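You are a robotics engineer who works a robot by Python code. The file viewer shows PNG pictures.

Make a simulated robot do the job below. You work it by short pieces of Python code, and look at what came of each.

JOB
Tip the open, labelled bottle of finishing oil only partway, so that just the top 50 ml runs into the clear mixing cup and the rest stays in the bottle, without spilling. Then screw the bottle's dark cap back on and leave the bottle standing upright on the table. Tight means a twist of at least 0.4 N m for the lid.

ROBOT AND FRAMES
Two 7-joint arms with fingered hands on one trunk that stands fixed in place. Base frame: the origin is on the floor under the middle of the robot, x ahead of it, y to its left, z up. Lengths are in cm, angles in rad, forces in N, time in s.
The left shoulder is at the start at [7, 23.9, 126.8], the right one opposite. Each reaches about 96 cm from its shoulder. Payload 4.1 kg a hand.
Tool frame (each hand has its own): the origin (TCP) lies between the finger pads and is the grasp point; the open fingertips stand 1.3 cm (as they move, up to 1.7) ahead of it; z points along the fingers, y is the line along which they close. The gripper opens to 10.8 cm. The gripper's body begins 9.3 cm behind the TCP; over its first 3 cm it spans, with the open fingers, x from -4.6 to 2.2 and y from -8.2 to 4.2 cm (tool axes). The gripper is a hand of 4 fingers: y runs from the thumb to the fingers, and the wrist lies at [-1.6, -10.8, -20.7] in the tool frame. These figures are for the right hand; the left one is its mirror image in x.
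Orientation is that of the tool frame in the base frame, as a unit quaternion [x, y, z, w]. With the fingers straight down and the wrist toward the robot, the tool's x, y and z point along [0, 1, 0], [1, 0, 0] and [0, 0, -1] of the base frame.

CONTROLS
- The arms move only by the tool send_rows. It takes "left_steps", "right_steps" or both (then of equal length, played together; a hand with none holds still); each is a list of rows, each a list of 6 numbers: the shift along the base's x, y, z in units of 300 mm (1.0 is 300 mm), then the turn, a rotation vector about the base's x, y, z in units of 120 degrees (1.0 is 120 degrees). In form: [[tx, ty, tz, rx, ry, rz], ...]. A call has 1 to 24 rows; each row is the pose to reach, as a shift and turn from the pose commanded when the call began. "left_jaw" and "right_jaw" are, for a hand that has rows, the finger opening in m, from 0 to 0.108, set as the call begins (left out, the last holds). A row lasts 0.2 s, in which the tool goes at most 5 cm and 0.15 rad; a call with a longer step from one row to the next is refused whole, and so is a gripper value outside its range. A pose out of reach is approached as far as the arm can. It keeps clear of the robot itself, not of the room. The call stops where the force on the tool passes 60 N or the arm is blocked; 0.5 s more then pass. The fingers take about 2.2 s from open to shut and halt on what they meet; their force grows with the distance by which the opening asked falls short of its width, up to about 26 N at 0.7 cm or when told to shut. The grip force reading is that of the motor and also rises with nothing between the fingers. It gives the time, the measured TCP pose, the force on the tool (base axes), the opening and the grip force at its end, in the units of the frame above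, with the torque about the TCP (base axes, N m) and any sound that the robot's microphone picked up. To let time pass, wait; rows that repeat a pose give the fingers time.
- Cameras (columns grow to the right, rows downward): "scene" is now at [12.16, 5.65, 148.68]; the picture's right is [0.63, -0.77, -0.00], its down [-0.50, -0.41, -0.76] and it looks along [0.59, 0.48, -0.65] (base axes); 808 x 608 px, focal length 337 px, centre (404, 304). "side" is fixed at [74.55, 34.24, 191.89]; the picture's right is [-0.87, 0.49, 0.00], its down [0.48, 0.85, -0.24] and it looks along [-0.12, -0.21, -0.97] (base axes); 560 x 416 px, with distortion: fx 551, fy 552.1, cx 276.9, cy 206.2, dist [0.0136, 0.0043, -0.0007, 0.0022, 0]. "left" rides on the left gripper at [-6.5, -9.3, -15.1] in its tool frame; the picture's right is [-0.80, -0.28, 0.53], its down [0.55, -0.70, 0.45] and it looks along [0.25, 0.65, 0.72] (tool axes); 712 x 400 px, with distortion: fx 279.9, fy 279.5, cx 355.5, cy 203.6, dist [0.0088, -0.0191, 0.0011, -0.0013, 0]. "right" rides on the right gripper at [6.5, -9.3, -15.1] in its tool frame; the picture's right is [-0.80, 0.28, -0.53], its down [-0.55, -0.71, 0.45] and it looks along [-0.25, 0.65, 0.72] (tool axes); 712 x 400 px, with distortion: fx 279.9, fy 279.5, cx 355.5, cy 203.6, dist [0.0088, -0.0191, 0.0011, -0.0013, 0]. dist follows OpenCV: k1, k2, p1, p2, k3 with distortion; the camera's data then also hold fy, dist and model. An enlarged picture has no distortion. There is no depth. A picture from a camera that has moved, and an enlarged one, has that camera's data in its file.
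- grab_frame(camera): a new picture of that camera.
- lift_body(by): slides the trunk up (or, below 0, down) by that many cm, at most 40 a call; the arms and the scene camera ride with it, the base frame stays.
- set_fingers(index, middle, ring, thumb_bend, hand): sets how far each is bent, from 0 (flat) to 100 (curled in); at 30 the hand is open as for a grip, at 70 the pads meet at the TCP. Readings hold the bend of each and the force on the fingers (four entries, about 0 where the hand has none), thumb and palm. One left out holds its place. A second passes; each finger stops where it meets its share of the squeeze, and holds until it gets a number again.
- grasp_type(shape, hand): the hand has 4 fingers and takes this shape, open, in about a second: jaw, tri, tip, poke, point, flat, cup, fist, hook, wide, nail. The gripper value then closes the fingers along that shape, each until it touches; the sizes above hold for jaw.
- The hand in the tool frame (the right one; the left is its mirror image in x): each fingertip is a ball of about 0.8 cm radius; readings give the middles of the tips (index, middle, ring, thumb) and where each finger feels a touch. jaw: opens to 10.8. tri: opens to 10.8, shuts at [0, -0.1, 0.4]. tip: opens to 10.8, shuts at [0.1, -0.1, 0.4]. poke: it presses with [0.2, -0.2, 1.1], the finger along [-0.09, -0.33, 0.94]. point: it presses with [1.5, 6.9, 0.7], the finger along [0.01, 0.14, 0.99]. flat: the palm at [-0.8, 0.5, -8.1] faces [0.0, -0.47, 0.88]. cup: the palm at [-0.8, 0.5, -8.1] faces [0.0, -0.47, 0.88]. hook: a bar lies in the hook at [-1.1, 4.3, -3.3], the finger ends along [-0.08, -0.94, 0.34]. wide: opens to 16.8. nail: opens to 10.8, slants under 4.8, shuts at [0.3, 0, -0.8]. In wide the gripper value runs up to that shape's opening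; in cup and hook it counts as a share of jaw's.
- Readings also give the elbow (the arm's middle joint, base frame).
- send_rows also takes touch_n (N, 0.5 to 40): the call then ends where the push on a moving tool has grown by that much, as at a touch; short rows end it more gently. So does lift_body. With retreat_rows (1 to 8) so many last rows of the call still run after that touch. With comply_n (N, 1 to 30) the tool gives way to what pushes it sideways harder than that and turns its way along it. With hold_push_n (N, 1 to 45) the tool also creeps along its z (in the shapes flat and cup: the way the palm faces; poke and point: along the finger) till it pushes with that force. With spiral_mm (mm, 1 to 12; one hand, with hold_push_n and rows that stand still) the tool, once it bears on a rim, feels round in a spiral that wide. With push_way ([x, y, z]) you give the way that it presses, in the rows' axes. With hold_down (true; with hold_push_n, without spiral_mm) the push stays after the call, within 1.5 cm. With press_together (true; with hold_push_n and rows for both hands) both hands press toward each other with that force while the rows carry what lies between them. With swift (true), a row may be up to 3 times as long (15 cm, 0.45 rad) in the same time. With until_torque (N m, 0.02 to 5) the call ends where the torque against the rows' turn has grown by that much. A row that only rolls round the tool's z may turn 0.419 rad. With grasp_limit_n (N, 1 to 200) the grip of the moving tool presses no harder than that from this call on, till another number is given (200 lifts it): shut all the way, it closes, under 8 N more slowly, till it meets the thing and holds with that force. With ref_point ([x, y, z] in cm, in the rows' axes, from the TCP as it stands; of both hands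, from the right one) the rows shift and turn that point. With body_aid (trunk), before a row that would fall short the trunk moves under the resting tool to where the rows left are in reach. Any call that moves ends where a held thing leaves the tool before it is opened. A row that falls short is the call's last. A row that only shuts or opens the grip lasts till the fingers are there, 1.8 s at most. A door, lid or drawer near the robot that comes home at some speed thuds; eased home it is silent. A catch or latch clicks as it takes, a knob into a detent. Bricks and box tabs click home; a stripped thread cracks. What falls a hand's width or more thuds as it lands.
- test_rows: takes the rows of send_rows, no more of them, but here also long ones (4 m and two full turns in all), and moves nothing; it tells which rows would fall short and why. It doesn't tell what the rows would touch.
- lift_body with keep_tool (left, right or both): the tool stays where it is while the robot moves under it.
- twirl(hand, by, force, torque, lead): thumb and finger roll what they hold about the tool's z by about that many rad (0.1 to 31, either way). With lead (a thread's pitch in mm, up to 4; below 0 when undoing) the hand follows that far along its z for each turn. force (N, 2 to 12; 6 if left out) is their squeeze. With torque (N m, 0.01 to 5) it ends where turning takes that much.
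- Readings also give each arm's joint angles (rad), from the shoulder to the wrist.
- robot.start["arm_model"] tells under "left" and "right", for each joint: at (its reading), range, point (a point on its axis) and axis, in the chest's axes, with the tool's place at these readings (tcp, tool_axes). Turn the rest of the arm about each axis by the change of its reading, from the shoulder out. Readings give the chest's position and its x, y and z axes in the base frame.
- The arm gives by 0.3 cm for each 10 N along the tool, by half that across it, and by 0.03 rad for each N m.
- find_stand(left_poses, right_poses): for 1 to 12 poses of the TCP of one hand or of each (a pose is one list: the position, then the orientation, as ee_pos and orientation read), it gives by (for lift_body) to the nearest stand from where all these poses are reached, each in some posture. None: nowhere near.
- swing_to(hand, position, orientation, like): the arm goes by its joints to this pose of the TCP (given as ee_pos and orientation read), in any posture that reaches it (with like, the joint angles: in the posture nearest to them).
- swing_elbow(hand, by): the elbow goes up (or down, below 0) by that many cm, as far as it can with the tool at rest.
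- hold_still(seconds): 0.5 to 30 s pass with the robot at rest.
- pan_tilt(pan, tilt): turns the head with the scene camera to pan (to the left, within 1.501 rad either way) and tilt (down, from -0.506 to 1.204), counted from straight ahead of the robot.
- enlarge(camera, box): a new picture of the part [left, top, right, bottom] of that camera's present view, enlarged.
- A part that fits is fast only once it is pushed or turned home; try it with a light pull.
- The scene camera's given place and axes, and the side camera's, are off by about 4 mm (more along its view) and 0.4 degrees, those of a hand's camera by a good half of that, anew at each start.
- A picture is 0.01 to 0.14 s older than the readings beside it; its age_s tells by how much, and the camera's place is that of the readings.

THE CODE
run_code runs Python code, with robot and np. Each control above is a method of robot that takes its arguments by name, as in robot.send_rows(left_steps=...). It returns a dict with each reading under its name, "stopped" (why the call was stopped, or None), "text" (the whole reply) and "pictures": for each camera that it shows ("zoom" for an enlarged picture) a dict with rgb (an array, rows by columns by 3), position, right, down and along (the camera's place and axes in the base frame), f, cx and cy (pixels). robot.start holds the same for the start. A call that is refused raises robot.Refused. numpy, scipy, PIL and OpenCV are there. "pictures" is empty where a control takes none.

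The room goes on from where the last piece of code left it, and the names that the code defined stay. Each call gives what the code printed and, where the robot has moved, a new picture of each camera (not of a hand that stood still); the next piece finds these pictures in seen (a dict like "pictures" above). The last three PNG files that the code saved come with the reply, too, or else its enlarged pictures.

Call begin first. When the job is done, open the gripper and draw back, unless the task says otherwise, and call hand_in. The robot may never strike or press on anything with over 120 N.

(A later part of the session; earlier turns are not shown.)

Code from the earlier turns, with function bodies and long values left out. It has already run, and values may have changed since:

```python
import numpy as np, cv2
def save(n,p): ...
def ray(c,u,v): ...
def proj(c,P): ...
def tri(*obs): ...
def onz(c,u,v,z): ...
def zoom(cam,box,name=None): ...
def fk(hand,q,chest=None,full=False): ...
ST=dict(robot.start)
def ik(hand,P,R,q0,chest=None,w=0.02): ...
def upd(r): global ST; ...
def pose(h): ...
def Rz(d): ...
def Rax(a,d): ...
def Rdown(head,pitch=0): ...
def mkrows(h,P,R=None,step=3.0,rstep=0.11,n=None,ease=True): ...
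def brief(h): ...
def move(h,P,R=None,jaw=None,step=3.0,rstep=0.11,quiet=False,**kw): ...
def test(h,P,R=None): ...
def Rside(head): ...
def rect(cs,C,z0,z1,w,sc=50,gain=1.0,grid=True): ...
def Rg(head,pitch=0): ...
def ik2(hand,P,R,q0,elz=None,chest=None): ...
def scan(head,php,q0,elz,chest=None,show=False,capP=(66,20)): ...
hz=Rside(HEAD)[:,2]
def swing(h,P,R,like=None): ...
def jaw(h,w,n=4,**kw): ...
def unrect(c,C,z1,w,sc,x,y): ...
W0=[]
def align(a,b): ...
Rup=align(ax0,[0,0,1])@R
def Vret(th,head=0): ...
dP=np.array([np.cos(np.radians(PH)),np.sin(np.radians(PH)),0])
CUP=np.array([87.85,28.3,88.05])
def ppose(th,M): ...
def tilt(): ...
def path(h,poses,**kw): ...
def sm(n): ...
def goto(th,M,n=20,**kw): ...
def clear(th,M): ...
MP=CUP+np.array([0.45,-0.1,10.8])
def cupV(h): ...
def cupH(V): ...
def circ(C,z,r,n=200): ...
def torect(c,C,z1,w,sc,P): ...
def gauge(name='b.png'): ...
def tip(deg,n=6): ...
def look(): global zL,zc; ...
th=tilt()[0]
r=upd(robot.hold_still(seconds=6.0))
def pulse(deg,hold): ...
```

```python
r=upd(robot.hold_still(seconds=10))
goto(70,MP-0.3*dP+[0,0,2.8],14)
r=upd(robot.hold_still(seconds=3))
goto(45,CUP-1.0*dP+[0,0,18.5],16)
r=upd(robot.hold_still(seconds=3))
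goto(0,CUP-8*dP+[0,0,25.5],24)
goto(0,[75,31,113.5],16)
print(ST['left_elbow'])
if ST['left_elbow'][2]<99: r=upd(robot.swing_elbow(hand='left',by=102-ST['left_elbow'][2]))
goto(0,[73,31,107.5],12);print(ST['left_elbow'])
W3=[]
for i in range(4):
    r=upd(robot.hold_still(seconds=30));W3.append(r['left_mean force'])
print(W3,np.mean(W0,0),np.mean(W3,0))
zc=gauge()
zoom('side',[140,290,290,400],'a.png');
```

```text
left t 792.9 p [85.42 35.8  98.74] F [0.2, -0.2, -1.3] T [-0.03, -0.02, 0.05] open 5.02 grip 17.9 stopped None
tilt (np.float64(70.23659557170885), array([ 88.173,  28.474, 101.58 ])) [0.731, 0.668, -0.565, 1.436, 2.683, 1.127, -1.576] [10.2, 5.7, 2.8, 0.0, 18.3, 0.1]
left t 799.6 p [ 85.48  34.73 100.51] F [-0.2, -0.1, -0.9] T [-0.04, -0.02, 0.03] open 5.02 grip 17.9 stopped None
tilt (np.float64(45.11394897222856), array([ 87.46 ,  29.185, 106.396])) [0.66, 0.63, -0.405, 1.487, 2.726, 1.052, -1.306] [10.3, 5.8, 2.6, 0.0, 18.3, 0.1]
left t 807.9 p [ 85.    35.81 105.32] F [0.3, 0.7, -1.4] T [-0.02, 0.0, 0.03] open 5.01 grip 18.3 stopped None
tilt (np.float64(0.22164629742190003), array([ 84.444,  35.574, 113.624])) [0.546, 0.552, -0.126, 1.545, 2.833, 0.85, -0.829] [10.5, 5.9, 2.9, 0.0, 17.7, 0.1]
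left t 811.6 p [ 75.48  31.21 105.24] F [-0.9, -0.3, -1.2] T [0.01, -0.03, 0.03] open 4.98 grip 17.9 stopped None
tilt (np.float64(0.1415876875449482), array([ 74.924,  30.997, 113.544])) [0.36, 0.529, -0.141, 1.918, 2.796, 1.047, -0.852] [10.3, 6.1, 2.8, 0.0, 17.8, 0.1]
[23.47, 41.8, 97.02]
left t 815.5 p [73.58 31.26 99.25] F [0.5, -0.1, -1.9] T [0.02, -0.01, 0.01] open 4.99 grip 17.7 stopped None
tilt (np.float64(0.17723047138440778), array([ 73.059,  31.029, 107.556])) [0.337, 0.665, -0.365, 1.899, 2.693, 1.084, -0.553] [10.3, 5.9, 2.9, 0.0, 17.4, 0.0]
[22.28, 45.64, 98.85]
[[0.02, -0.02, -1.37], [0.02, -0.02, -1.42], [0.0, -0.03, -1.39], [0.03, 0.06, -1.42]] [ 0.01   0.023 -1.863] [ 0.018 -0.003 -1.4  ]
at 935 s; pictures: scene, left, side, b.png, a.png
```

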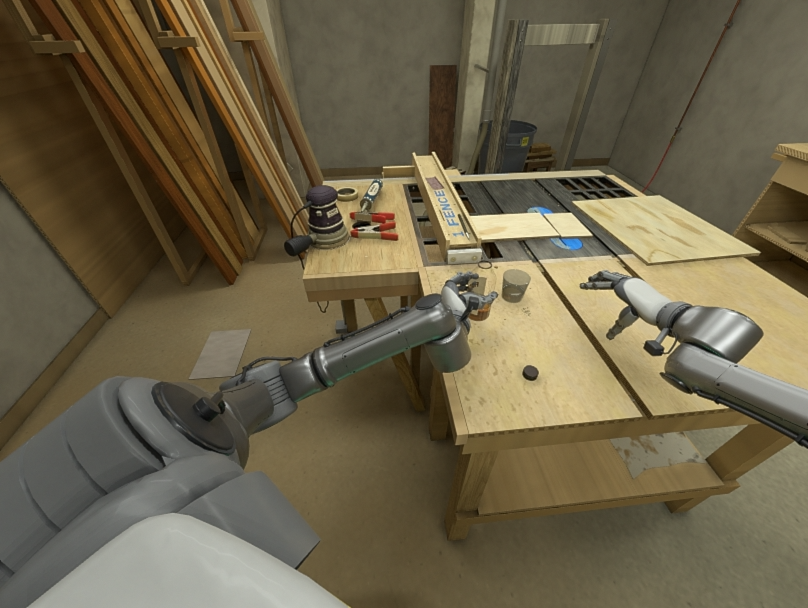

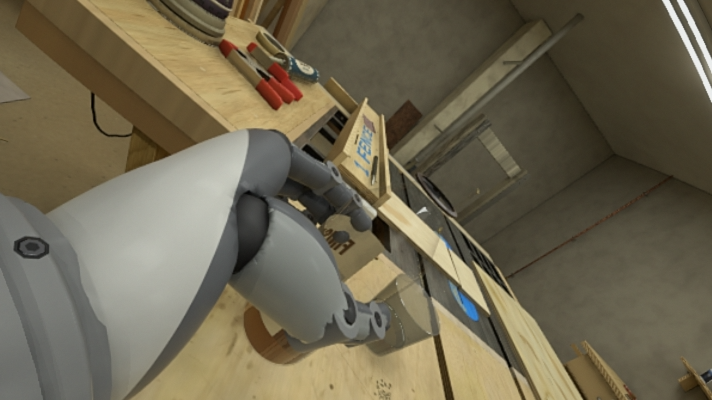

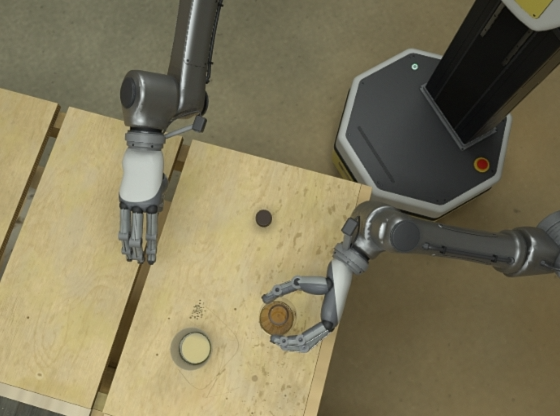

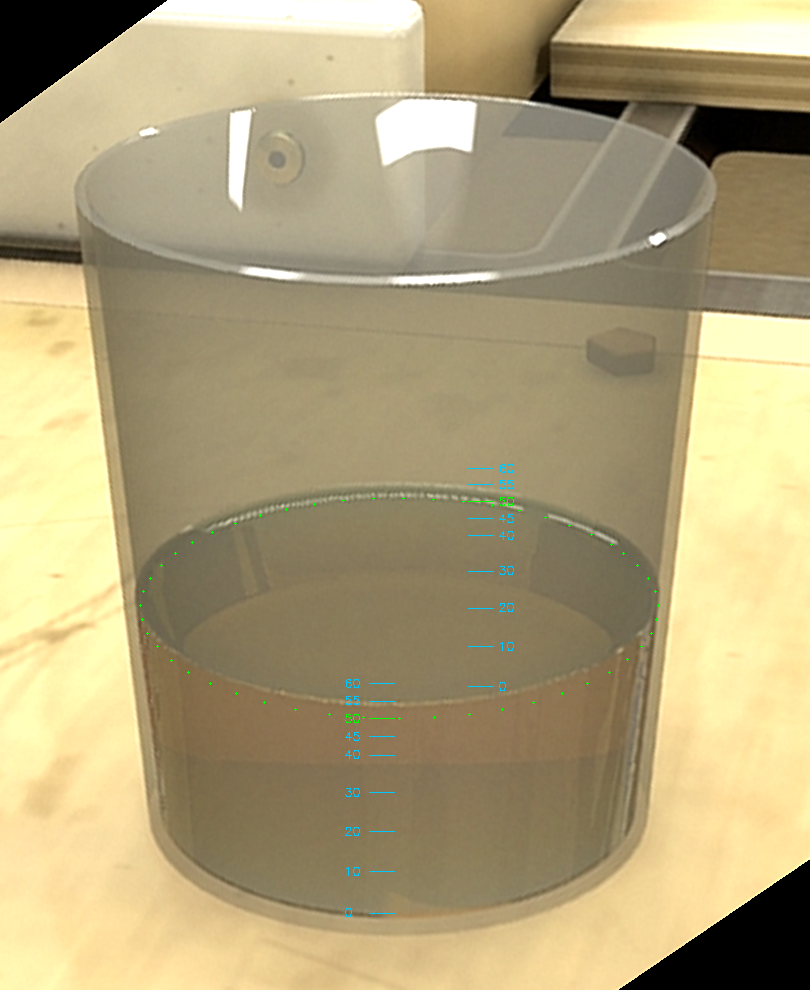

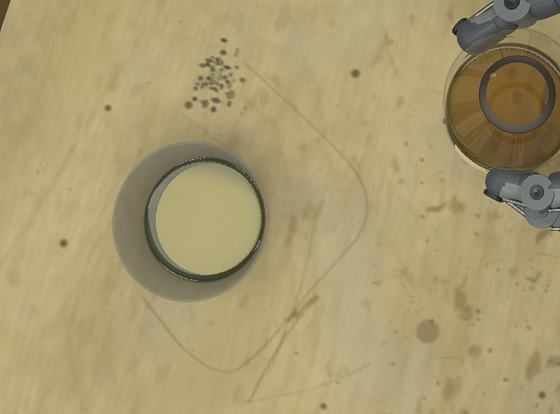

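```python
print(ST['right_joint angles'],ST['right_elbow'])
for br,q0 in (('A',[1.3,0.6,-1.3,1.3,0.7,-1.0,1.0]),('B',[1.3,0.6,-1.3,1.3,-2.3,1.0,-2.1])):
  for P in ((65.7,13.3,89.6),(65,17,104.5)):
    q=np.array(q0);print(br,P)
    for hd in (0,-25,0,25,50,75,100):
        q,e=ik2('right',np.array(P),Rdown(hd),q,elz=122 if P[2]>100 else 116);pts=fk('right',q,None,True)[2]
        print(' ',hd,q.round(2),round(e,2),pts[3].round(0))
```

```text
[1.339, 0.428, -1.693, 0.993, 0.852, 0.187, 0.754] [46.31, -27.84, 120.13]
A (65.7, 13.3, 89.6)
  0 [ 1.28  0.22 -1.53  1.46  0.62 -1.34  1.71] 0.0 [ 46. -21. 116.]
  -25 [ 1.31  0.09 -1.51  1.31  0.72 -1.58  2.02] 0.0 [ 45. -16. 116.]
  0 [ 1.28  0.22 -1.53  1.46  0.62 -1.34  1.71] 0.0 [ 46. -21. 116.]
  25 [ 1.25  0.31 -1.51  1.52  0.63 -1.05  1.31] 0.0 [ 46. -25. 116.]
  50 [ 1.23  0.36 -1.45  1.5   0.85 -0.81  0.74] 0.0 [ 46. -27. 116.]
  75 [ 1.23  0.34 -1.33  1.38  1.31 -0.79 -0.06] 0.0 [ 46. -26. 116.]
  100 [ 1.25  0.23 -1.17  1.11  1.68 -1.03 -0.82] 0.0 [ 46. -22. 116.]
A (65, 17, 104.5)
  0 [ 1.43  0.19 -1.28  1.53  0.76 -1.58  1.6 ] 0.0 [ 47. -18. 122.]
  -25 [ 1.46  0.06 -1.26  1.36  0.79 -1.82  1.92] 0.0 [ 46. -13. 122.]
  0 [ 1.43  0.19 -1.28  1.53  0.76 -1.58  1.6 ] 0.0 [ 47. -18. 122.]
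  25 [ 1.4   0.29 -1.27  1.61  0.8  -1.31  1.21] 0.0 [ 47. -22. 122.]
  50 [ 1.38  0.35 -1.22  1.59  1.   -1.09  0.7 ] 0.0 [ 47. -24. 122.]
  75 [ 1.37  0.33 -1.13  1.46  1.35 -1.04  0.05] 0.0 [ 47. -24. 122.]
  100 [ 1.39  0.24 -0.99  1.21  1.65 -1.22 -0.61] 0.0 [ 47. -20. 122.]
B (65.7, 13.3, 89.6)
  0 [ 1.26  0.19 -1.19  1.21 -2.53  1.34 -1.85] 0.0 [ 46. -20. 116.]
  -25 [ 1.29  0.06 -1.15  1.05 -2.6   1.58 -1.53] 0.0 [ 45. -15. 116.]
  0 [ 1.26  0.19 -1.19  1.21 -2.53  1.34 -1.85] 0.0 [ 46. -20. 116.]
  25 [ 1.23  0.29 -1.2   1.24 -2.37  1.05 -2.29] 0.0 [ 46. -24. 116.]
  50 [ 1.22  0.33 -1.23  1.13 -1.99  0.81 -2.95] 0.0 [ 46. -25. 116.]
  75 [ 1.62  0.36 -1.94  1.28 -1.57  0.26 -2.98] 7.04 [ 48. -22. 129.]
  100 [ 1.78  0.01 -2.37  0.77 -2.84 -0.81 -1.58] 0.01 [ 45.  -9. 130.]
B (65, 17, 104.5)
  0 [ 1.41  0.16 -0.97  1.25 -2.48  1.59 -1.95] 0.0 [ 47. -17. 122.]
  -25 [ 1.44  0.02 -0.91  1.09 -2.62  1.83 -1.65] 0.0 [ 45. -12. 122.]
  0 [ 1.41  0.16 -0.97  1.25 -2.48  1.59 -1.95] 0.0 [ 47. -17. 122.]
  25 [ 1.39  0.26 -1.    1.29 -2.29  1.32 -2.35] 0.0 [ 47. -21. 122.]
  50 [ 1.37  0.31 -1.03  1.21 -1.98  1.09 -2.89] 0.0 [ 47. -23. 122.]
  75 [ 1.69  0.44 -1.61  1.36 -1.57  0.6  -2.98] 7.26 [ 47. -24. 134.]
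  100 [ 2.    0.38 -2.11  1.53 -1.57  0.03 -2.98] 15.32 [ 45. -19. 144.]
at 935 s; pictures: none, as the robot has not moved
```

```python
CAP=np.array([65.65,13.3,89.55])
RC=Rdown(35)
r=move('right',[78,6,104],Rdown(48,22))
q,e=ik2('right',CAP+[0,0,10],RC,np.array([1.25,0.31,-1.5,1.52,0.7,-1.0,1.1]),elz=120)
swing('right',CAP+[0,0,10],RC,q)
r=upd(robot.grasp_type(shape='tri',hand='right'))
r=jaw('right',0.033,6)
r=jaw('right',0.055,6)
```

```text
right t 937.5 p [ 77.9    6.01 104.03] F [0.3, 0.5, -1.0] T [0.0, 0.02, 0.03] open 10.75 grip 0.1 stopped None
right t 939.0 p [65.72 13.34 99.59] F [-0.4, 0.5, -0.4] T [0.01, 0.02, 0.01] open 10.75 grip 0.0 stopped None
[1.295, 0.394, -1.299, 1.665, 0.789, -1.145, 1.021] [46.28, -27.1, 119.12]
right t 943.2 p [65.69 13.33 99.57] F [0.0, -0.1, -0.3] T [0.0, 0.0, -0.03] open 3.5 grip 0.1 stopped None
[58.0, 58.0, 95.0, 57.0] [0.1, 0.0, 0.0, 0.1, 0.1, 0.0] [[0.9, 2.49, 0.39], [-1.01, 2.47, 0.37], [-2.74, -0.8, -5.85], [-0.21, -2.53, 0.25]]
right t 945.3 p [65.69 13.33 99.57] F [-0.1, 0.2, 0.3] T [0.02, 0.0, 0.02] open 5.45 grip 0.1 stopped None
[50.0, 50.0, 95.0, 52.0] [0.0, 0.1, 0.1, 0.1, 0.1, 0.0] [[0.91, 3.54, 0.43], [-1.0, 3.55, 0.36], [-2.74, -0.8, -5.85], [-0.36, -3.65, 0.21]]
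at 945 s; pictures: scene, right, side
```

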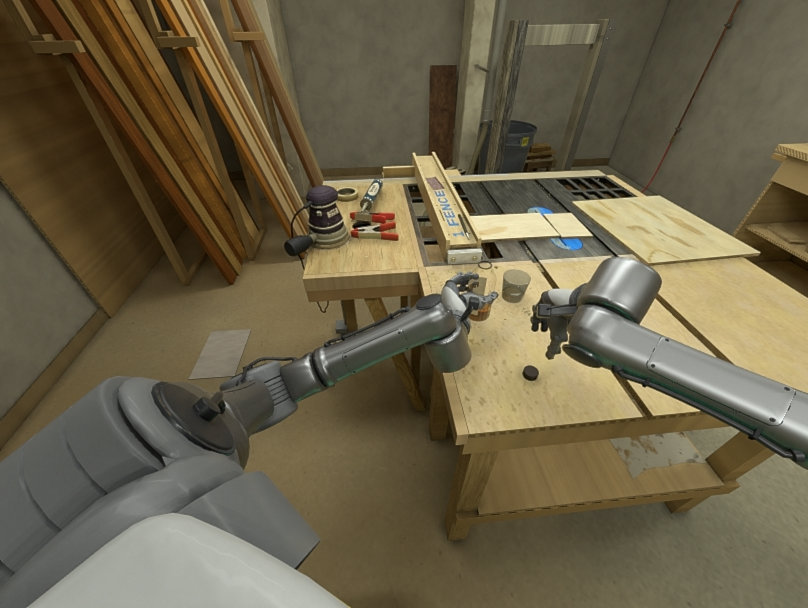

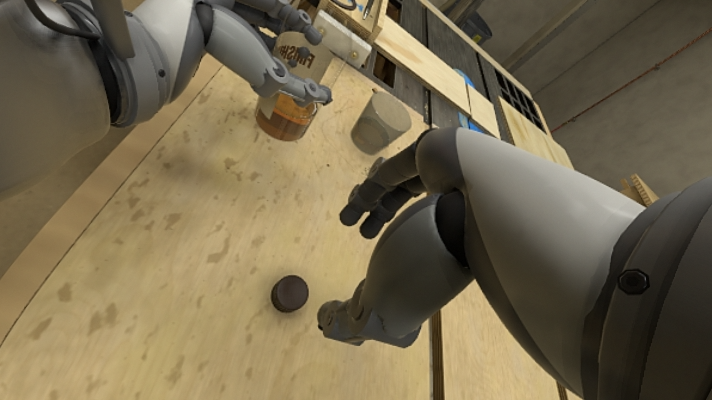

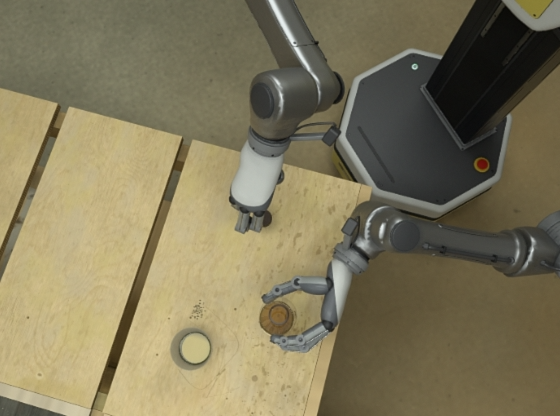

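```python
def fitdark(z,seed,thr=75):
    g=z['rgb'].astype(float);m=((g[...,0]+g[...,1])/2<thr).astype(np.uint8)
    n,lab=cv2.connectedComponents(m);k=lab[int(seed[1]),int(seed[0])]
    cs,_=cv2.findContours((lab==k).astype(np.uint8),cv2.RETR_EXTERNAL,cv2.CHAIN_APPROX_NONE)
    return max(cs,key=len)[:,0]
def zoomat(cam,P,half=40,name=None,asp=1.0):
    g=robot.grab_frame(camera=cam)['pictures'][cam];u,v=proj(g,P)[0];H,W=g['rgb'].shape[:2]
    return zoom(cam,[max(0,u-half*asp),max(0,v-half),min(W,u+half*asp),min(H,v+half)],name)
def overlay(z,curves,name,scale=1.5,gain=1.5):
    im=cv2.resize(np.clip(z['rgb']*float(gain),0,255).astype(np.uint8),None,fx=scale,fy=scale,interpolation=cv2.INTER_CUBIC)
    for P,col in curves:
        for q in (proj(z,P)+0.5)*scale-0.5: cv2.circle(im,(int(round(q[0])),int(round(q[1]))),1,col,-1)
    save(name,im)
c1=zoomat('right',CAP,34);overlay(c1,[(circ(CAP,89.55,1.65,50),(0,255,0)),(circ(CAP,88.1,1.65,50),(255,0,0))],'a.png')
r=move('right',CAP+[0,0,3.5],RC,step=1.5)
c2=zoomat('right',CAP,40);overlay(c2,[(circ(CAP,89.55,1.65,50),(0,255,0)),(circ(CAP,88.1,1.65,50),(255,0,0))],'b.png')
c3=zoomat('scene',CAP,40);overlay(c3,[(circ(CAP,89.55,1.65,50),(0,255,0)),(circ(CAP,88.1,1.65,50),(255,0,0))],'c.png',1.2)
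```

```text
right t 946.8 p [65.67 13.36 92.96] F [1.3, 0.1, 0.6] T [0.02, -0.02, -0.01] open 5.45 grip 0.1 stopped None
at 947 s; pictures: scene, right, side, a.png, b.png, c.png
```

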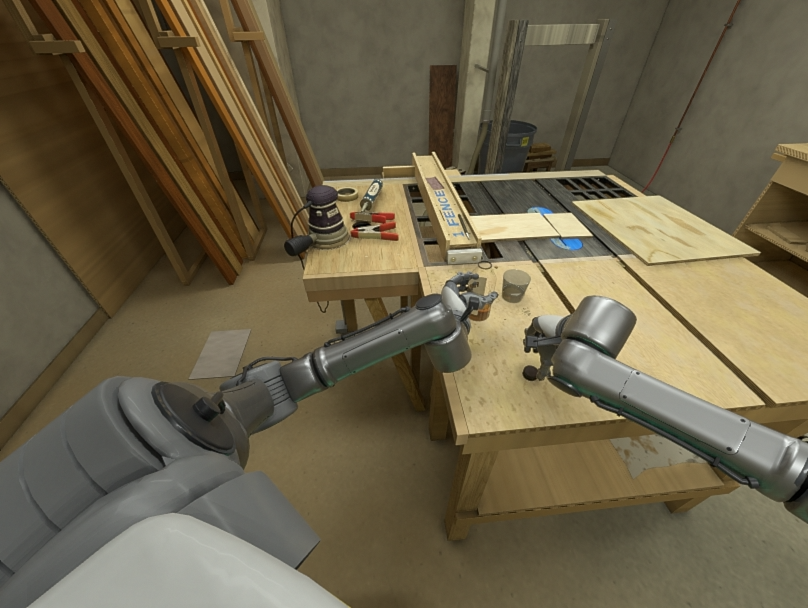

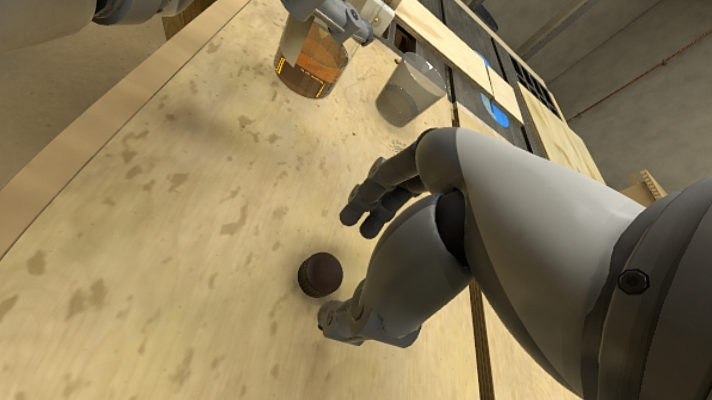

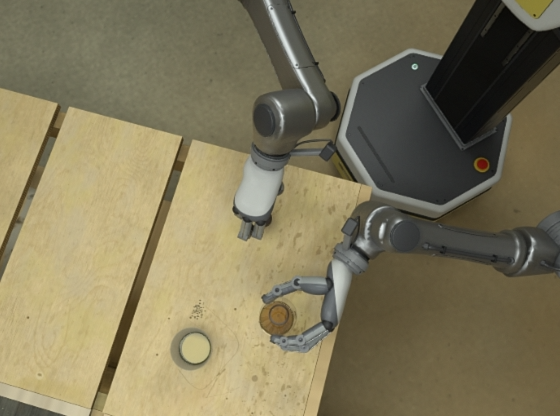

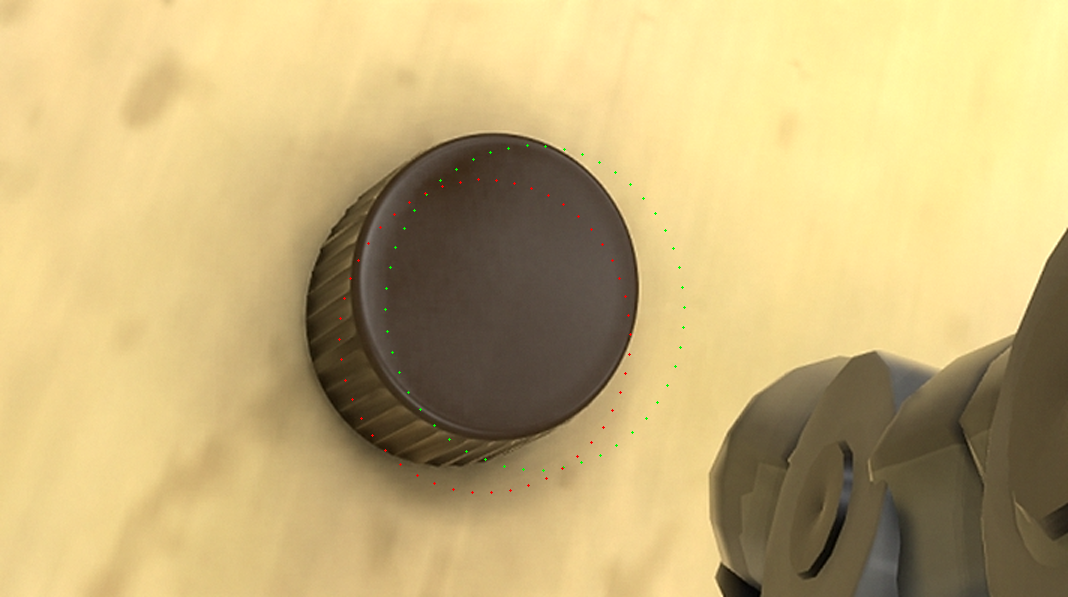

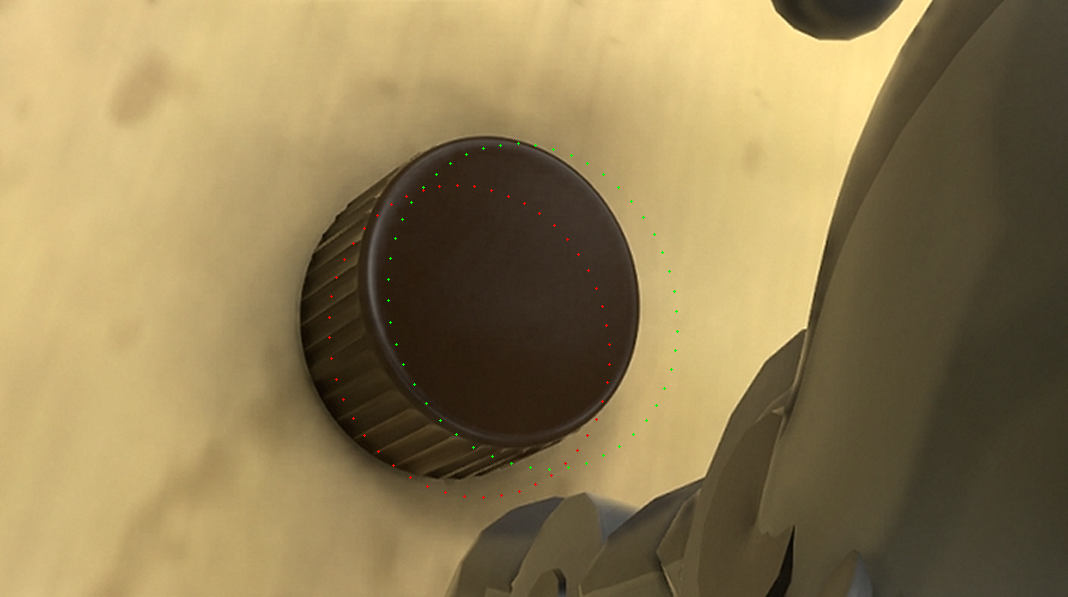

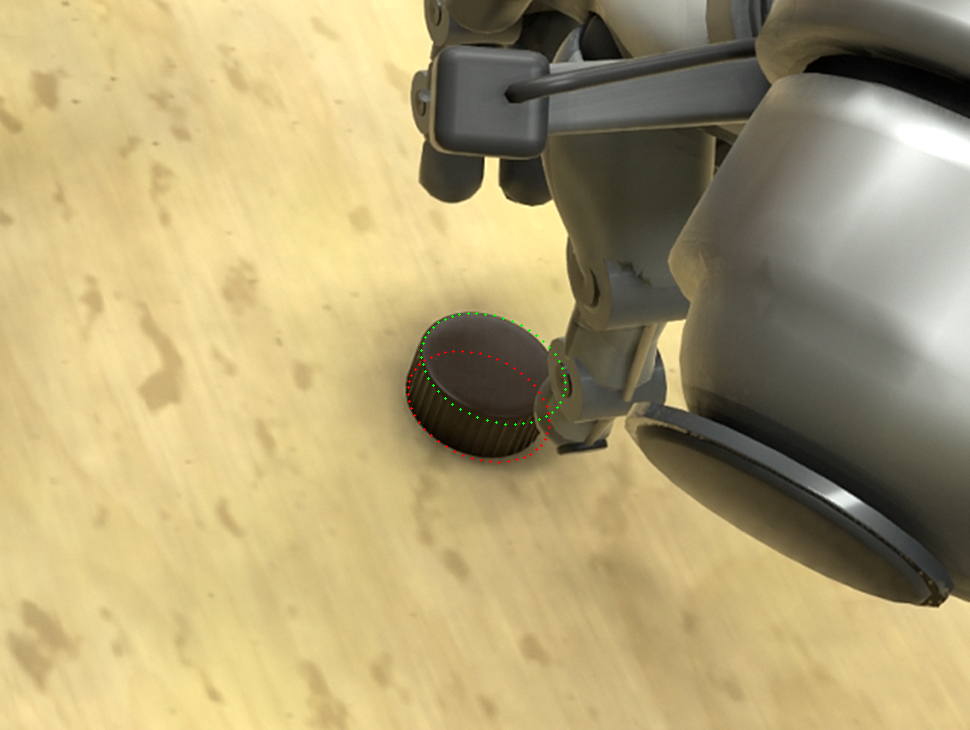

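```python
print(tri((c1,494/1.5,286/1.5),(c2,498/1.5,291/1.5)))
print(onz(c1,494/1.5,286/1.5,89.55),onz(c2,498/1.5,291/1.5,89.55),onz(c3,490/1.2,364/1.2,89.55))
CAP=np.array([65.55,13.6,89.55])
T=CAP+RC@np.array([0.1,0,0])
r=move('right',[T[0],T[1],90.3],RC,step=0.7,touch_n=3)
r=move('right',[T[0],T[1],88.7],RC,step=0.12,touch_n=2.0);print(ST['right_finger forces'],ST['right_fingertips'],ST.get('right_touch'))
zoom('right',[290,190,400,350],'a.png');
```

```text
(array([65.26, 13.62, 89.62]), [0.05, 0.05])
[65.29 13.68 89.55] [65.3  13.57 89.55] [65.72 13.39 89.55]
right t 948.4 p [65.33 13.58 90.39] F [0.3, -0.4, -0.8] T [0.02, 0.03, -0.01] open 5.45 grip 0.0 stopped None
right t 951.4 p [65.47 13.72 89.24] F [0.4, 0.6, 0.4] T [-0.02, 0.04, -0.02] open 5.44 grip 0.1 stopped stopped in row 12 (right hand): the force on the tool changed by as much as was asked; the commanded pose now lies on the row's line, as far along as the tool got
[0.1, 0.0, 0.0, 0.0, 0.7, 0.0] [[0.91, 3.54, 0.43], [-1.0, 3.55, 0.36], [-2.74, -0.8, -5.85], [-0.36, -3.65, 0.21]] [None, None, None, [-0.07, -4.04, 1.27]]
at 951 s; pictures: scene, right, side, a.png
```

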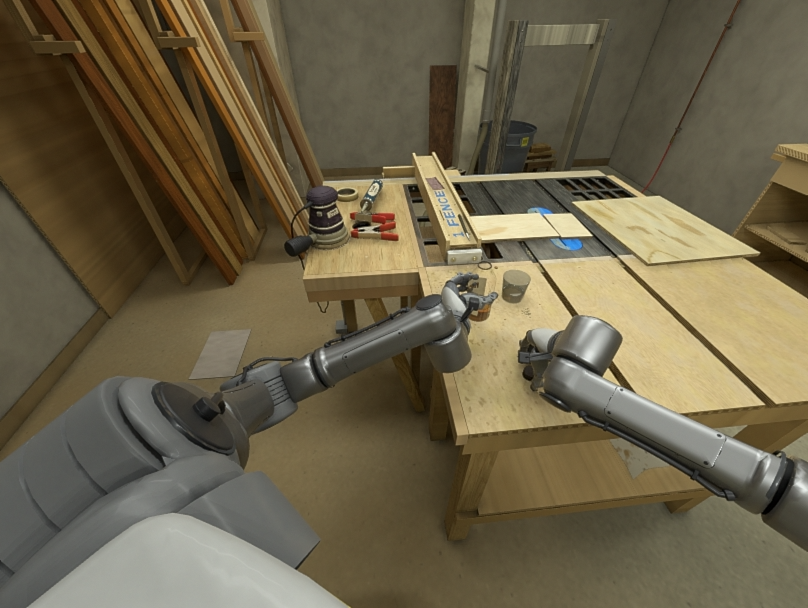

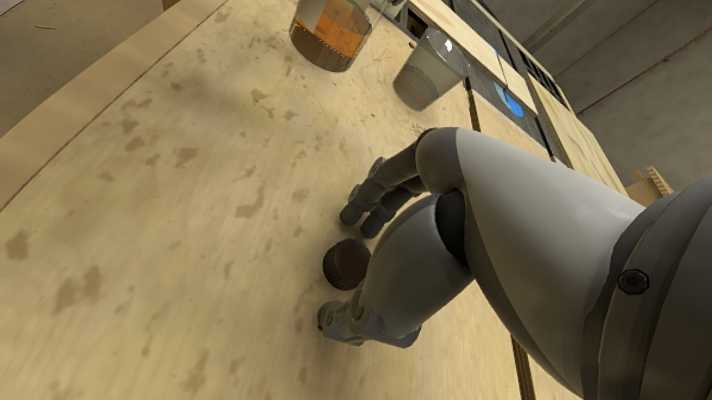

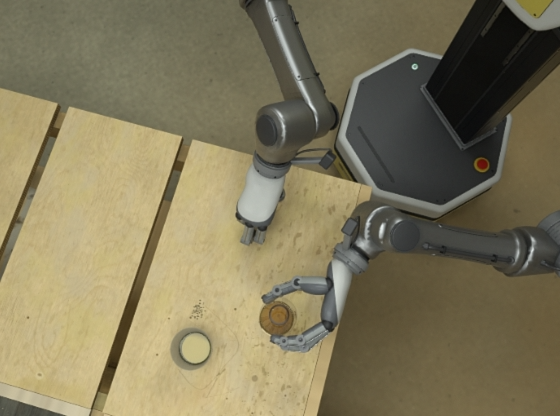

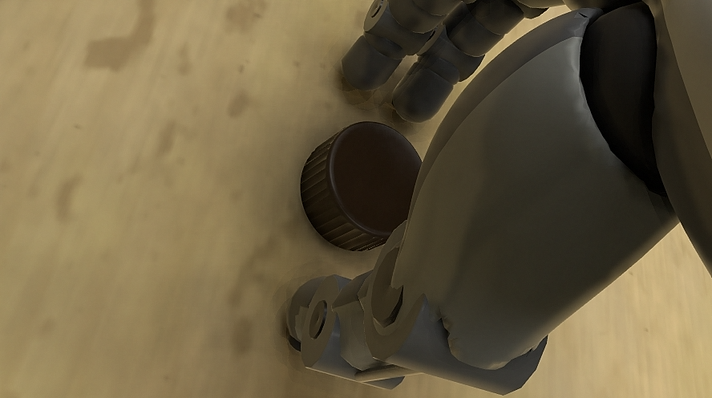

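```python
r=move('right',[65.42,13.62,89.35],RC,n_dummy=None) if False else move('right',[65.42,13.62,89.35],RC)
r=jaw('right',0.0,10,grasp_limit_n=4)
r=jaw('right',0.0,5,grasp_limit_n=10);print(ST.get('right_touch'))
pC,RCg=pose('right')
k0=zoom('right',[300,205,400,325],'a.png')
r=move('right',pC+[0,0,4],RC,step=0.6);print(ST['right_finger forces'],ST['right_fingertips'],ST.get('right_touch'))
k1=zoom('right',[300,205,400,325],'b.png')
```

```text
right t 952.1 p [65.42 13.59 89.35] F [0.8, -0.7, -0.4] T [-0.01, 0.02, -0.01] open 5.5 grip 0.0 stopped None
right t 955.8 p [65.42 13.57 89.36] F [-1.1, 0.3, 1.2] T [0.01, -0.02, 0.01] open 2.59 grip 4.4 stopped None
[62.0, 61.0, 99.0, 60.0] [1.4, 1.9, 0.0, 0.1, 3.1, 0.1] [[0.89, 1.76, 0.36], [-1.0, 2.01, 0.4], [-2.72, -0.57, -6.72], [0.03, -2.27, 0.37]]
right t 957.3 p [65.42 13.57 89.34] F [-0.8, 0.6, -1.1] T [-0.01, 0.02, -0.02] open 2.48 grip 9.8 stopped None
[63.0, 61.0, 100.0, 60.0] [4.2, 5.4, 0.1, 0.0, 9.3, 0.0] [[0.93, 1.71, 0.38], [-0.89, 1.98, 0.4], [-2.7, -0.47, -7.12], [-0.15, -2.26, 0.35]]
[[0.63, 1.3, 0.39], [-0.8, 1.47, 0.37], None, [-0.12, -1.54, 0.22]]
right t 959.2 p [65.47 13.51 93.51] F [-0.3, 0.3, 0.4] T [0.02, 0.01, 0.02] open 2.48 grip 10.3 stopped None
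[4.0, 5.1, 0.0, 0.1, 9.2, 0.0] [[0.93, 1.71, 0.38], [-1.01, 2.04, 0.39], [-2.7, -0.47, -7.12], [-0.15, -2.26, 0.35]] [[0.59, 1.32, 0.37], [-0.76, 1.36, 0.46], None, [-0.16, -1.61, 0.35]]
at 959 s; pictures: scene, right, side, a.png, b.png
```

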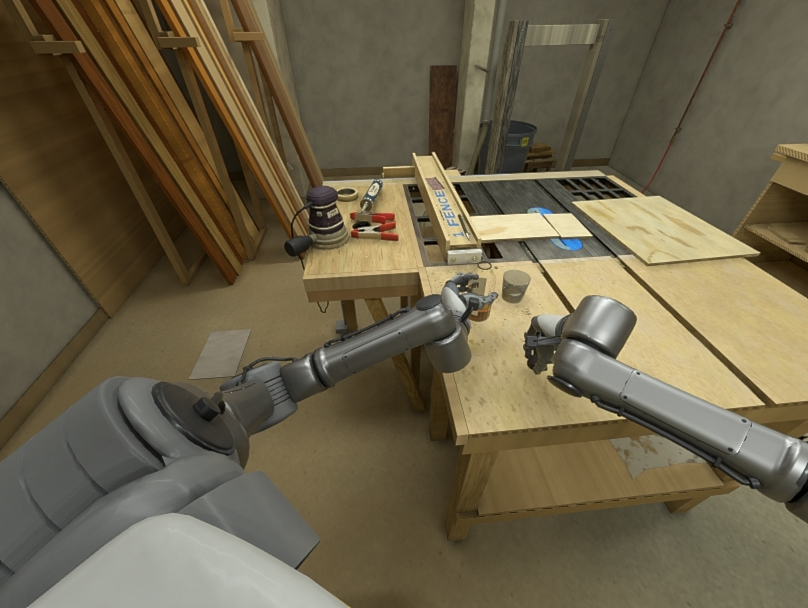

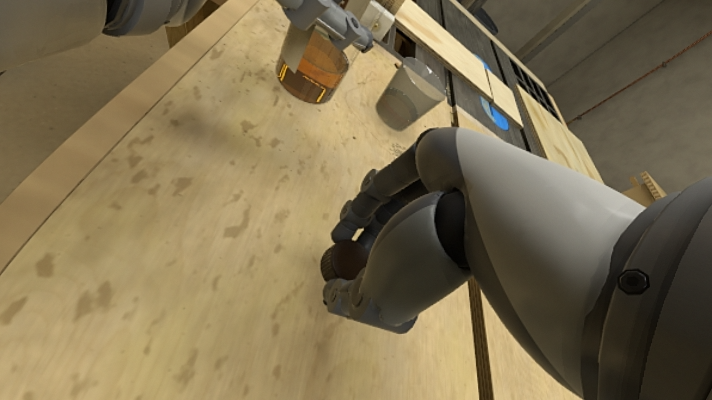

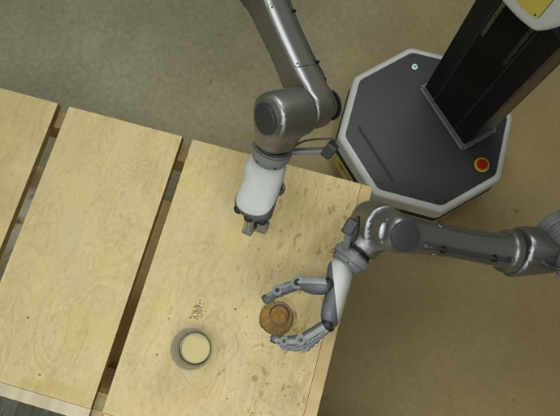

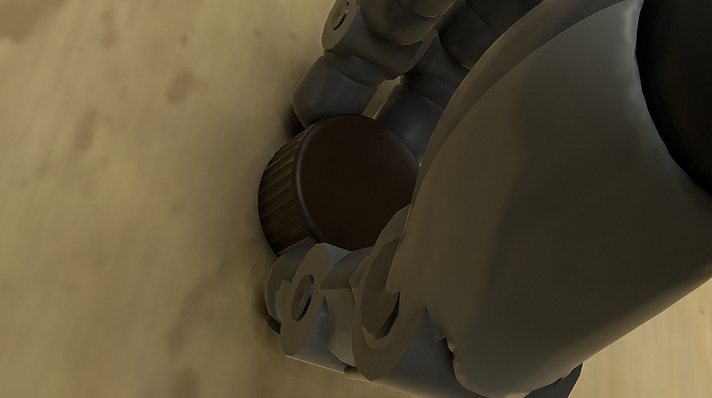

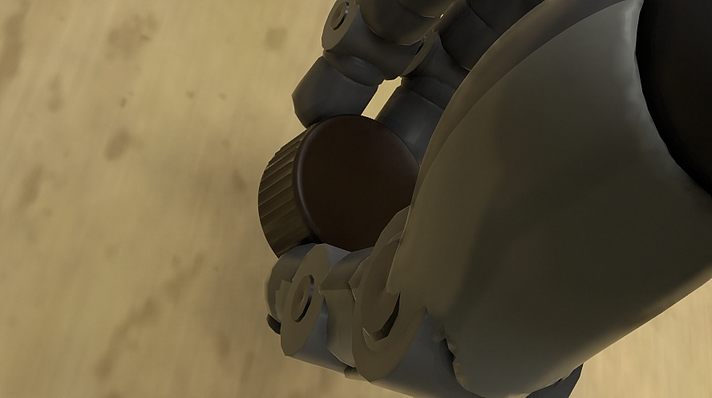

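```python
r=move('right',[68,4,104],RC,step=2)
r=move('right',[70,6,112],RC,step=2)
# allow for the lean of the bottle in the grip (top leans -x, +y)
Rup2=align(np.array([-0.021,0.022,1])/np.linalg.norm([-0.021,0.022,1]),[0,0,1])@Rup
PB=np.array([66.6,18.1,98.5])
test('left',PB,Rup2)
r=move('left',PB,Rup2,step=0.8);print(ST['left_elbow'],ST['left_joint angles'])
r=move('left',PB-[0,0,3.2],Rup2,step=0.15,touch_n=2.5)
r=upd(robot.hold_still(seconds=2));print(r['left_mean force'],r['left_ft_torque'])
```

```text
right t 961.3 p [ 67.91   4.01 103.93] F [0.5, 0.2, -0.6] T [0.02, 0.0, 0.0] open 2.47 grip 10.3 stopped None
right t 962.9 p [ 70.02   6.17 111.95] F [0.5, -0.3, -0.3] T [0.01, -0.02, 0.02] open 2.49 grip 9.7 stopped None
every row is in reach
left fingertips at the last pose, as now bent (base frame): [[67.9, 20.9, 99.3], [67.6, 21.3, 97.6], [67.0, 21.7, 95.9], [65.9, 14.8, 98.0]]
left t 968.0 p [66.56 18.1  98.46] F [0.5, -0.1, -2.1] T [-0.01, -0.01, 0.01] open 4.89 grip 18.0 stopped None
[21.2, 37.95, 93.93] [0.291, 0.44, -0.529, 2.093, 2.452, 1.339, -0.663]
left t 971.6 p [66.55 18.14 96.54] F [0.4, 0.9, -1.4] T [-0.01, 0.03, 0.01] open 4.87 grip 18.5 stopped stopped in row 16 (left hand): the force on the tool changed by as much as was asked; the commanded pose now lies on the row's line, as far along as the tool got
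[0.11, -0.13, -0.76] [-0.03, 0.0, 0.05]
at 974 s; pictures: scene, right, left, side
```

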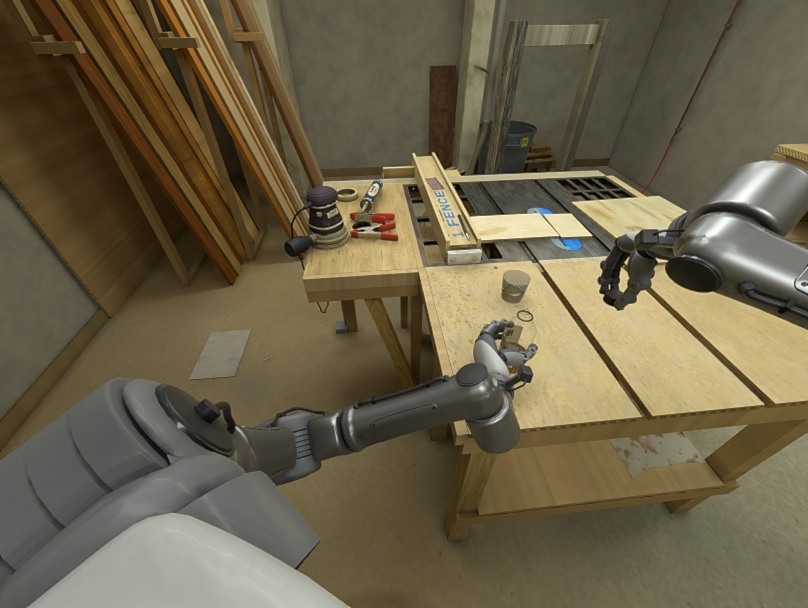

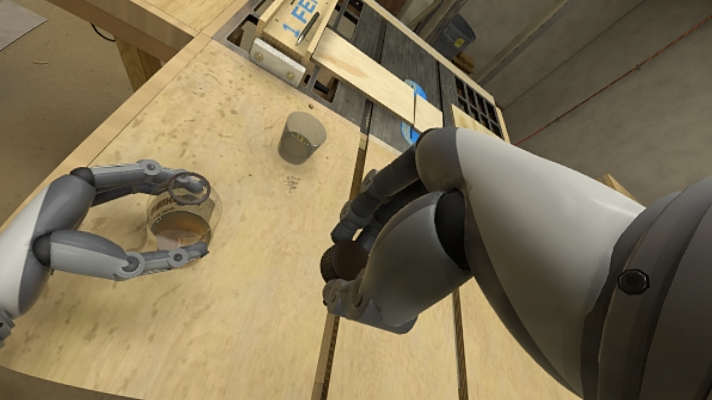

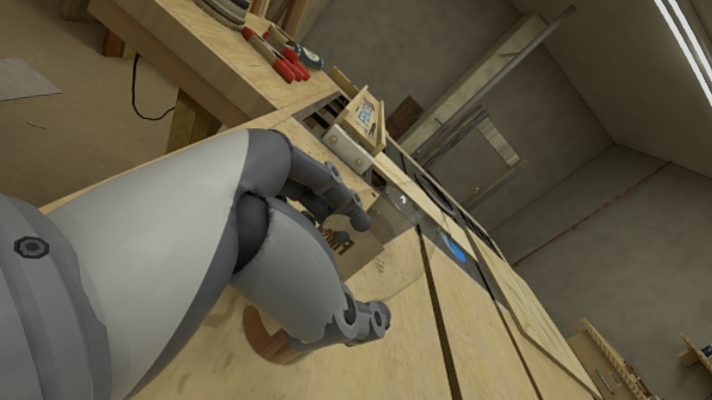

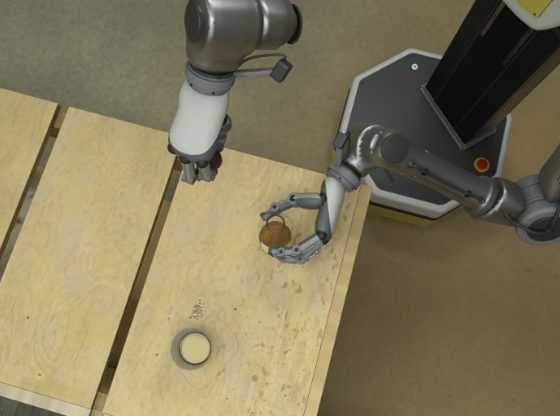

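```python
def rel(h,d,n=3,rv=(0,0,0),**kw):
    rows=[list(np.r_[np.array(d)/30*s,np.array(rv)/120*s]) for s in np.arange(1,n+1)/n]
    r=upd(robot.send_rows(**{h+'_steps':rows},**kw));brief(h);return r
r=rel('left',[0,0,-0.06])
r=jaw('left',0.0,4,grasp_limit_n=3)
r=jaw('left',0.074,6)
r=upd(robot.swing_elbow(hand='left',by=8));print(ST['left_elbow'],ST['left_joint angles']);brief('left')
b1=zoom('left',[395,150,495,240],'a.png');b2=zoom('right',[135,150,235,270],'b.png');b3=zoom('side',[235,190,325,275],'c.png')
```

```text
left t 974.7 p [66.57 18.18 96.52] F [-0.3, 0.4, -0.1] T [-0.05, 0.03, 0.01] open 4.86 grip 18.2 stopped None
left t 976.0 p [66.57 18.19 96.53] F [-0.5, 0.6, 0.0] T [-0.04, 0.0, 0.01] open 5.18 grip 2.9 stopped None
[52.0, 51.0, 50.0, 50.0] [2.3, 1.5, 0.8, 0.1, 4.1, 0.0] [[-0.95, 3.19, 0.33], [0.94, 3.25, 0.39], [2.74, 3.53, -0.05], [0.25, -3.54, 0.28]]
left t 978.7 p [66.6  18.18 96.51] F [0.1, 0.4, -0.4] T [0.03, -0.02, 0.01] open 7.67 grip 0.1 stopped None
[43.0, 42.0, 42.0, 41.0] [0.1, 0.1, 0.1, 0.0, 0.0, 0.1] [[-0.93, 4.37, 0.36], [0.97, 4.52, 0.56], [2.82, 4.49, -0.03], [0.52, -4.48, 0.25]]
[28.3, 43.6, 101.19] [0.532, 0.656, -0.887, 2.039, 2.552, 1.581, -0.319]
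left t 979.8 p [66.58 18.26 96.57] F [0.6, -0.5, 0.1] T [0.03, -0.01, -0.02] open 7.67 grip 0.1 stopped None
at 980 s; pictures: scene, left, side, a.png, b.png, c.png
```

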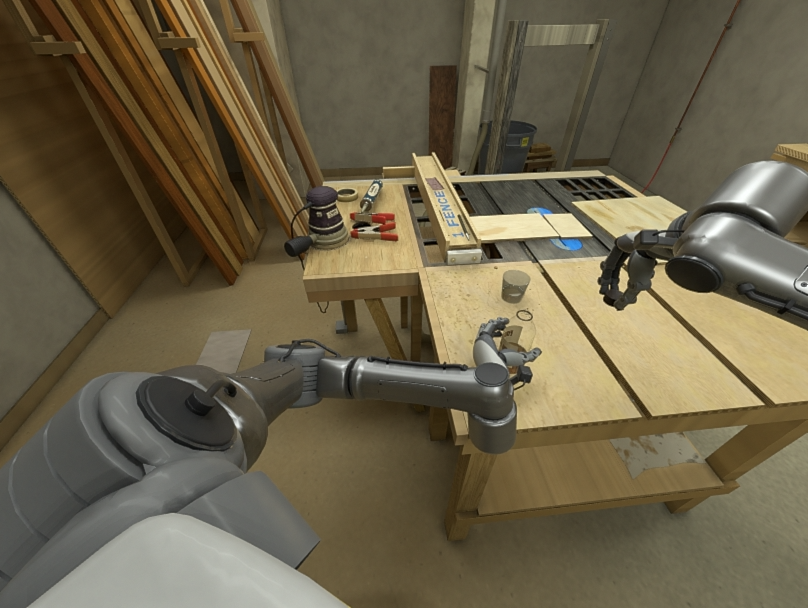

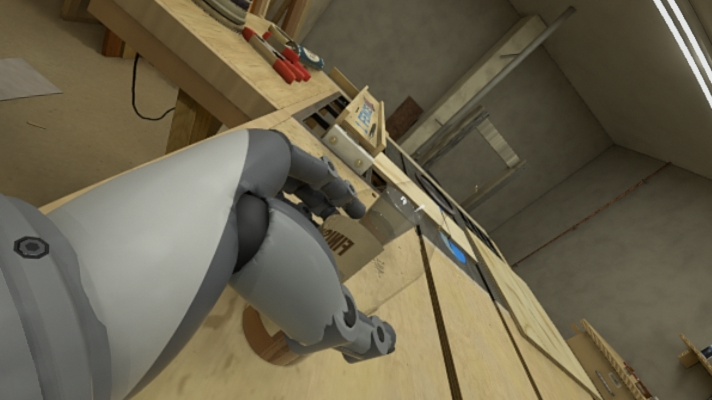

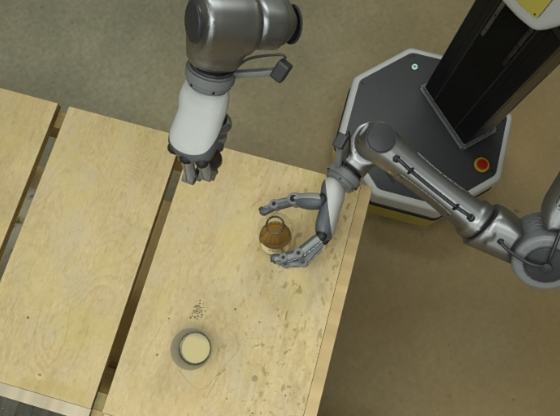

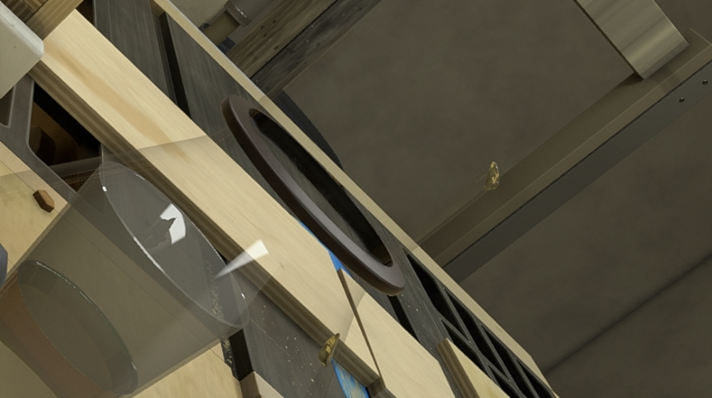

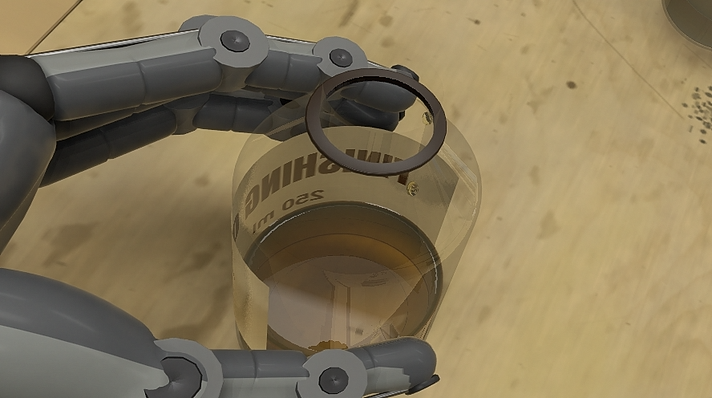

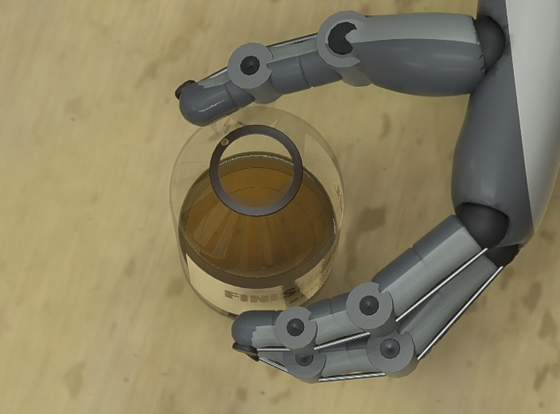

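```python
p,R=pose('left')
r=rel('left',-0.2*hz)
r=jaw('left',0.0,8,grasp_limit_n=5);print(r['left_mean force'])
r=jaw('left',0.0,6,grasp_limit_n=15);print(r['left_mean force'])
r=jaw('left',0.0,6,grasp_limit_n=25);print(r['left_mean force'],ST['left_touch'])
r=upd(robot.hold_still(seconds=3));print(r['left_mean force'],r['left_ft_torque'])
b1=zoom('left',[395,150,495,240],'a.png');b2=zoom('right',[135,150,235,270],'b.png');b3=zoom('side',[235,190,325,275],'c.png')
```

```text
left t 980.9 p [66.33 18.29 96.5 ] F [0.6, -0.3, -0.1] T [0.02, -0.02, 0.01] open 7.67 grip 0.0 stopped None
left t 983.8 p [66.36 18.27 96.5 ] F [-0.2, -0.6, -1.6] T [-0.01, -0.03, 0.02] open 5.19 grip 5.3 stopped None
[55.0, 54.0, 53.0, 47.0] [2.3, 2.3, 0.5, 0.0, 5.0, 0.1] [[-0.89, 2.79, 0.43], [1.04, 2.89, 0.51], [2.82, 3.11, 0.02], [0.37, -4.05, 0.27]]
[0.01, -0.09, 0.03]
left t 985.5 p [66.37 18.27 96.49] F [-0.7, -0.3, 0.2] T [-0.01, -0.02, 0.02] open 4.87 grip 15.2 stopped None
[55.0, 54.0, 53.0, 49.0] [7.8, 6.5, 1.8, 0.0, 15.8, 0.0] [[-0.88, 2.79, 0.53], [0.94, 2.83, 0.48], [2.76, 3.03, 0.02], [0.42, -4.02, 0.3]]
[-0.13, -0.22, 0.14]
left t 987.2 p [66.38 18.27 96.5 ] F [0.0, -0.2, 0.3] T [0.05, -0.05, -0.03] open 4.62 grip 25.2 stopped None
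[55.0, 55.0, 54.0, 52.0] [12.8, 10.0, 3.4, 0.1, 25.1, 0.0] [[-0.93, 2.76, 0.39], [0.94, 2.79, 0.36], [2.76, 3.03, 0.02], [0.39, -3.86, 0.21]]
[0.01, -0.33, 0.1] [[-0.75, 2.27, 0.32], [1.02, 2.33, 0.28], [2.86, 2.46, -0.08], [0.4, -3.43, -0.21]]
[0.33, -0.15, -0.08] [0.01, -0.07, -0.02]
at 990 s; pictures: scene, left, side, a.png, b.png, c.png
```

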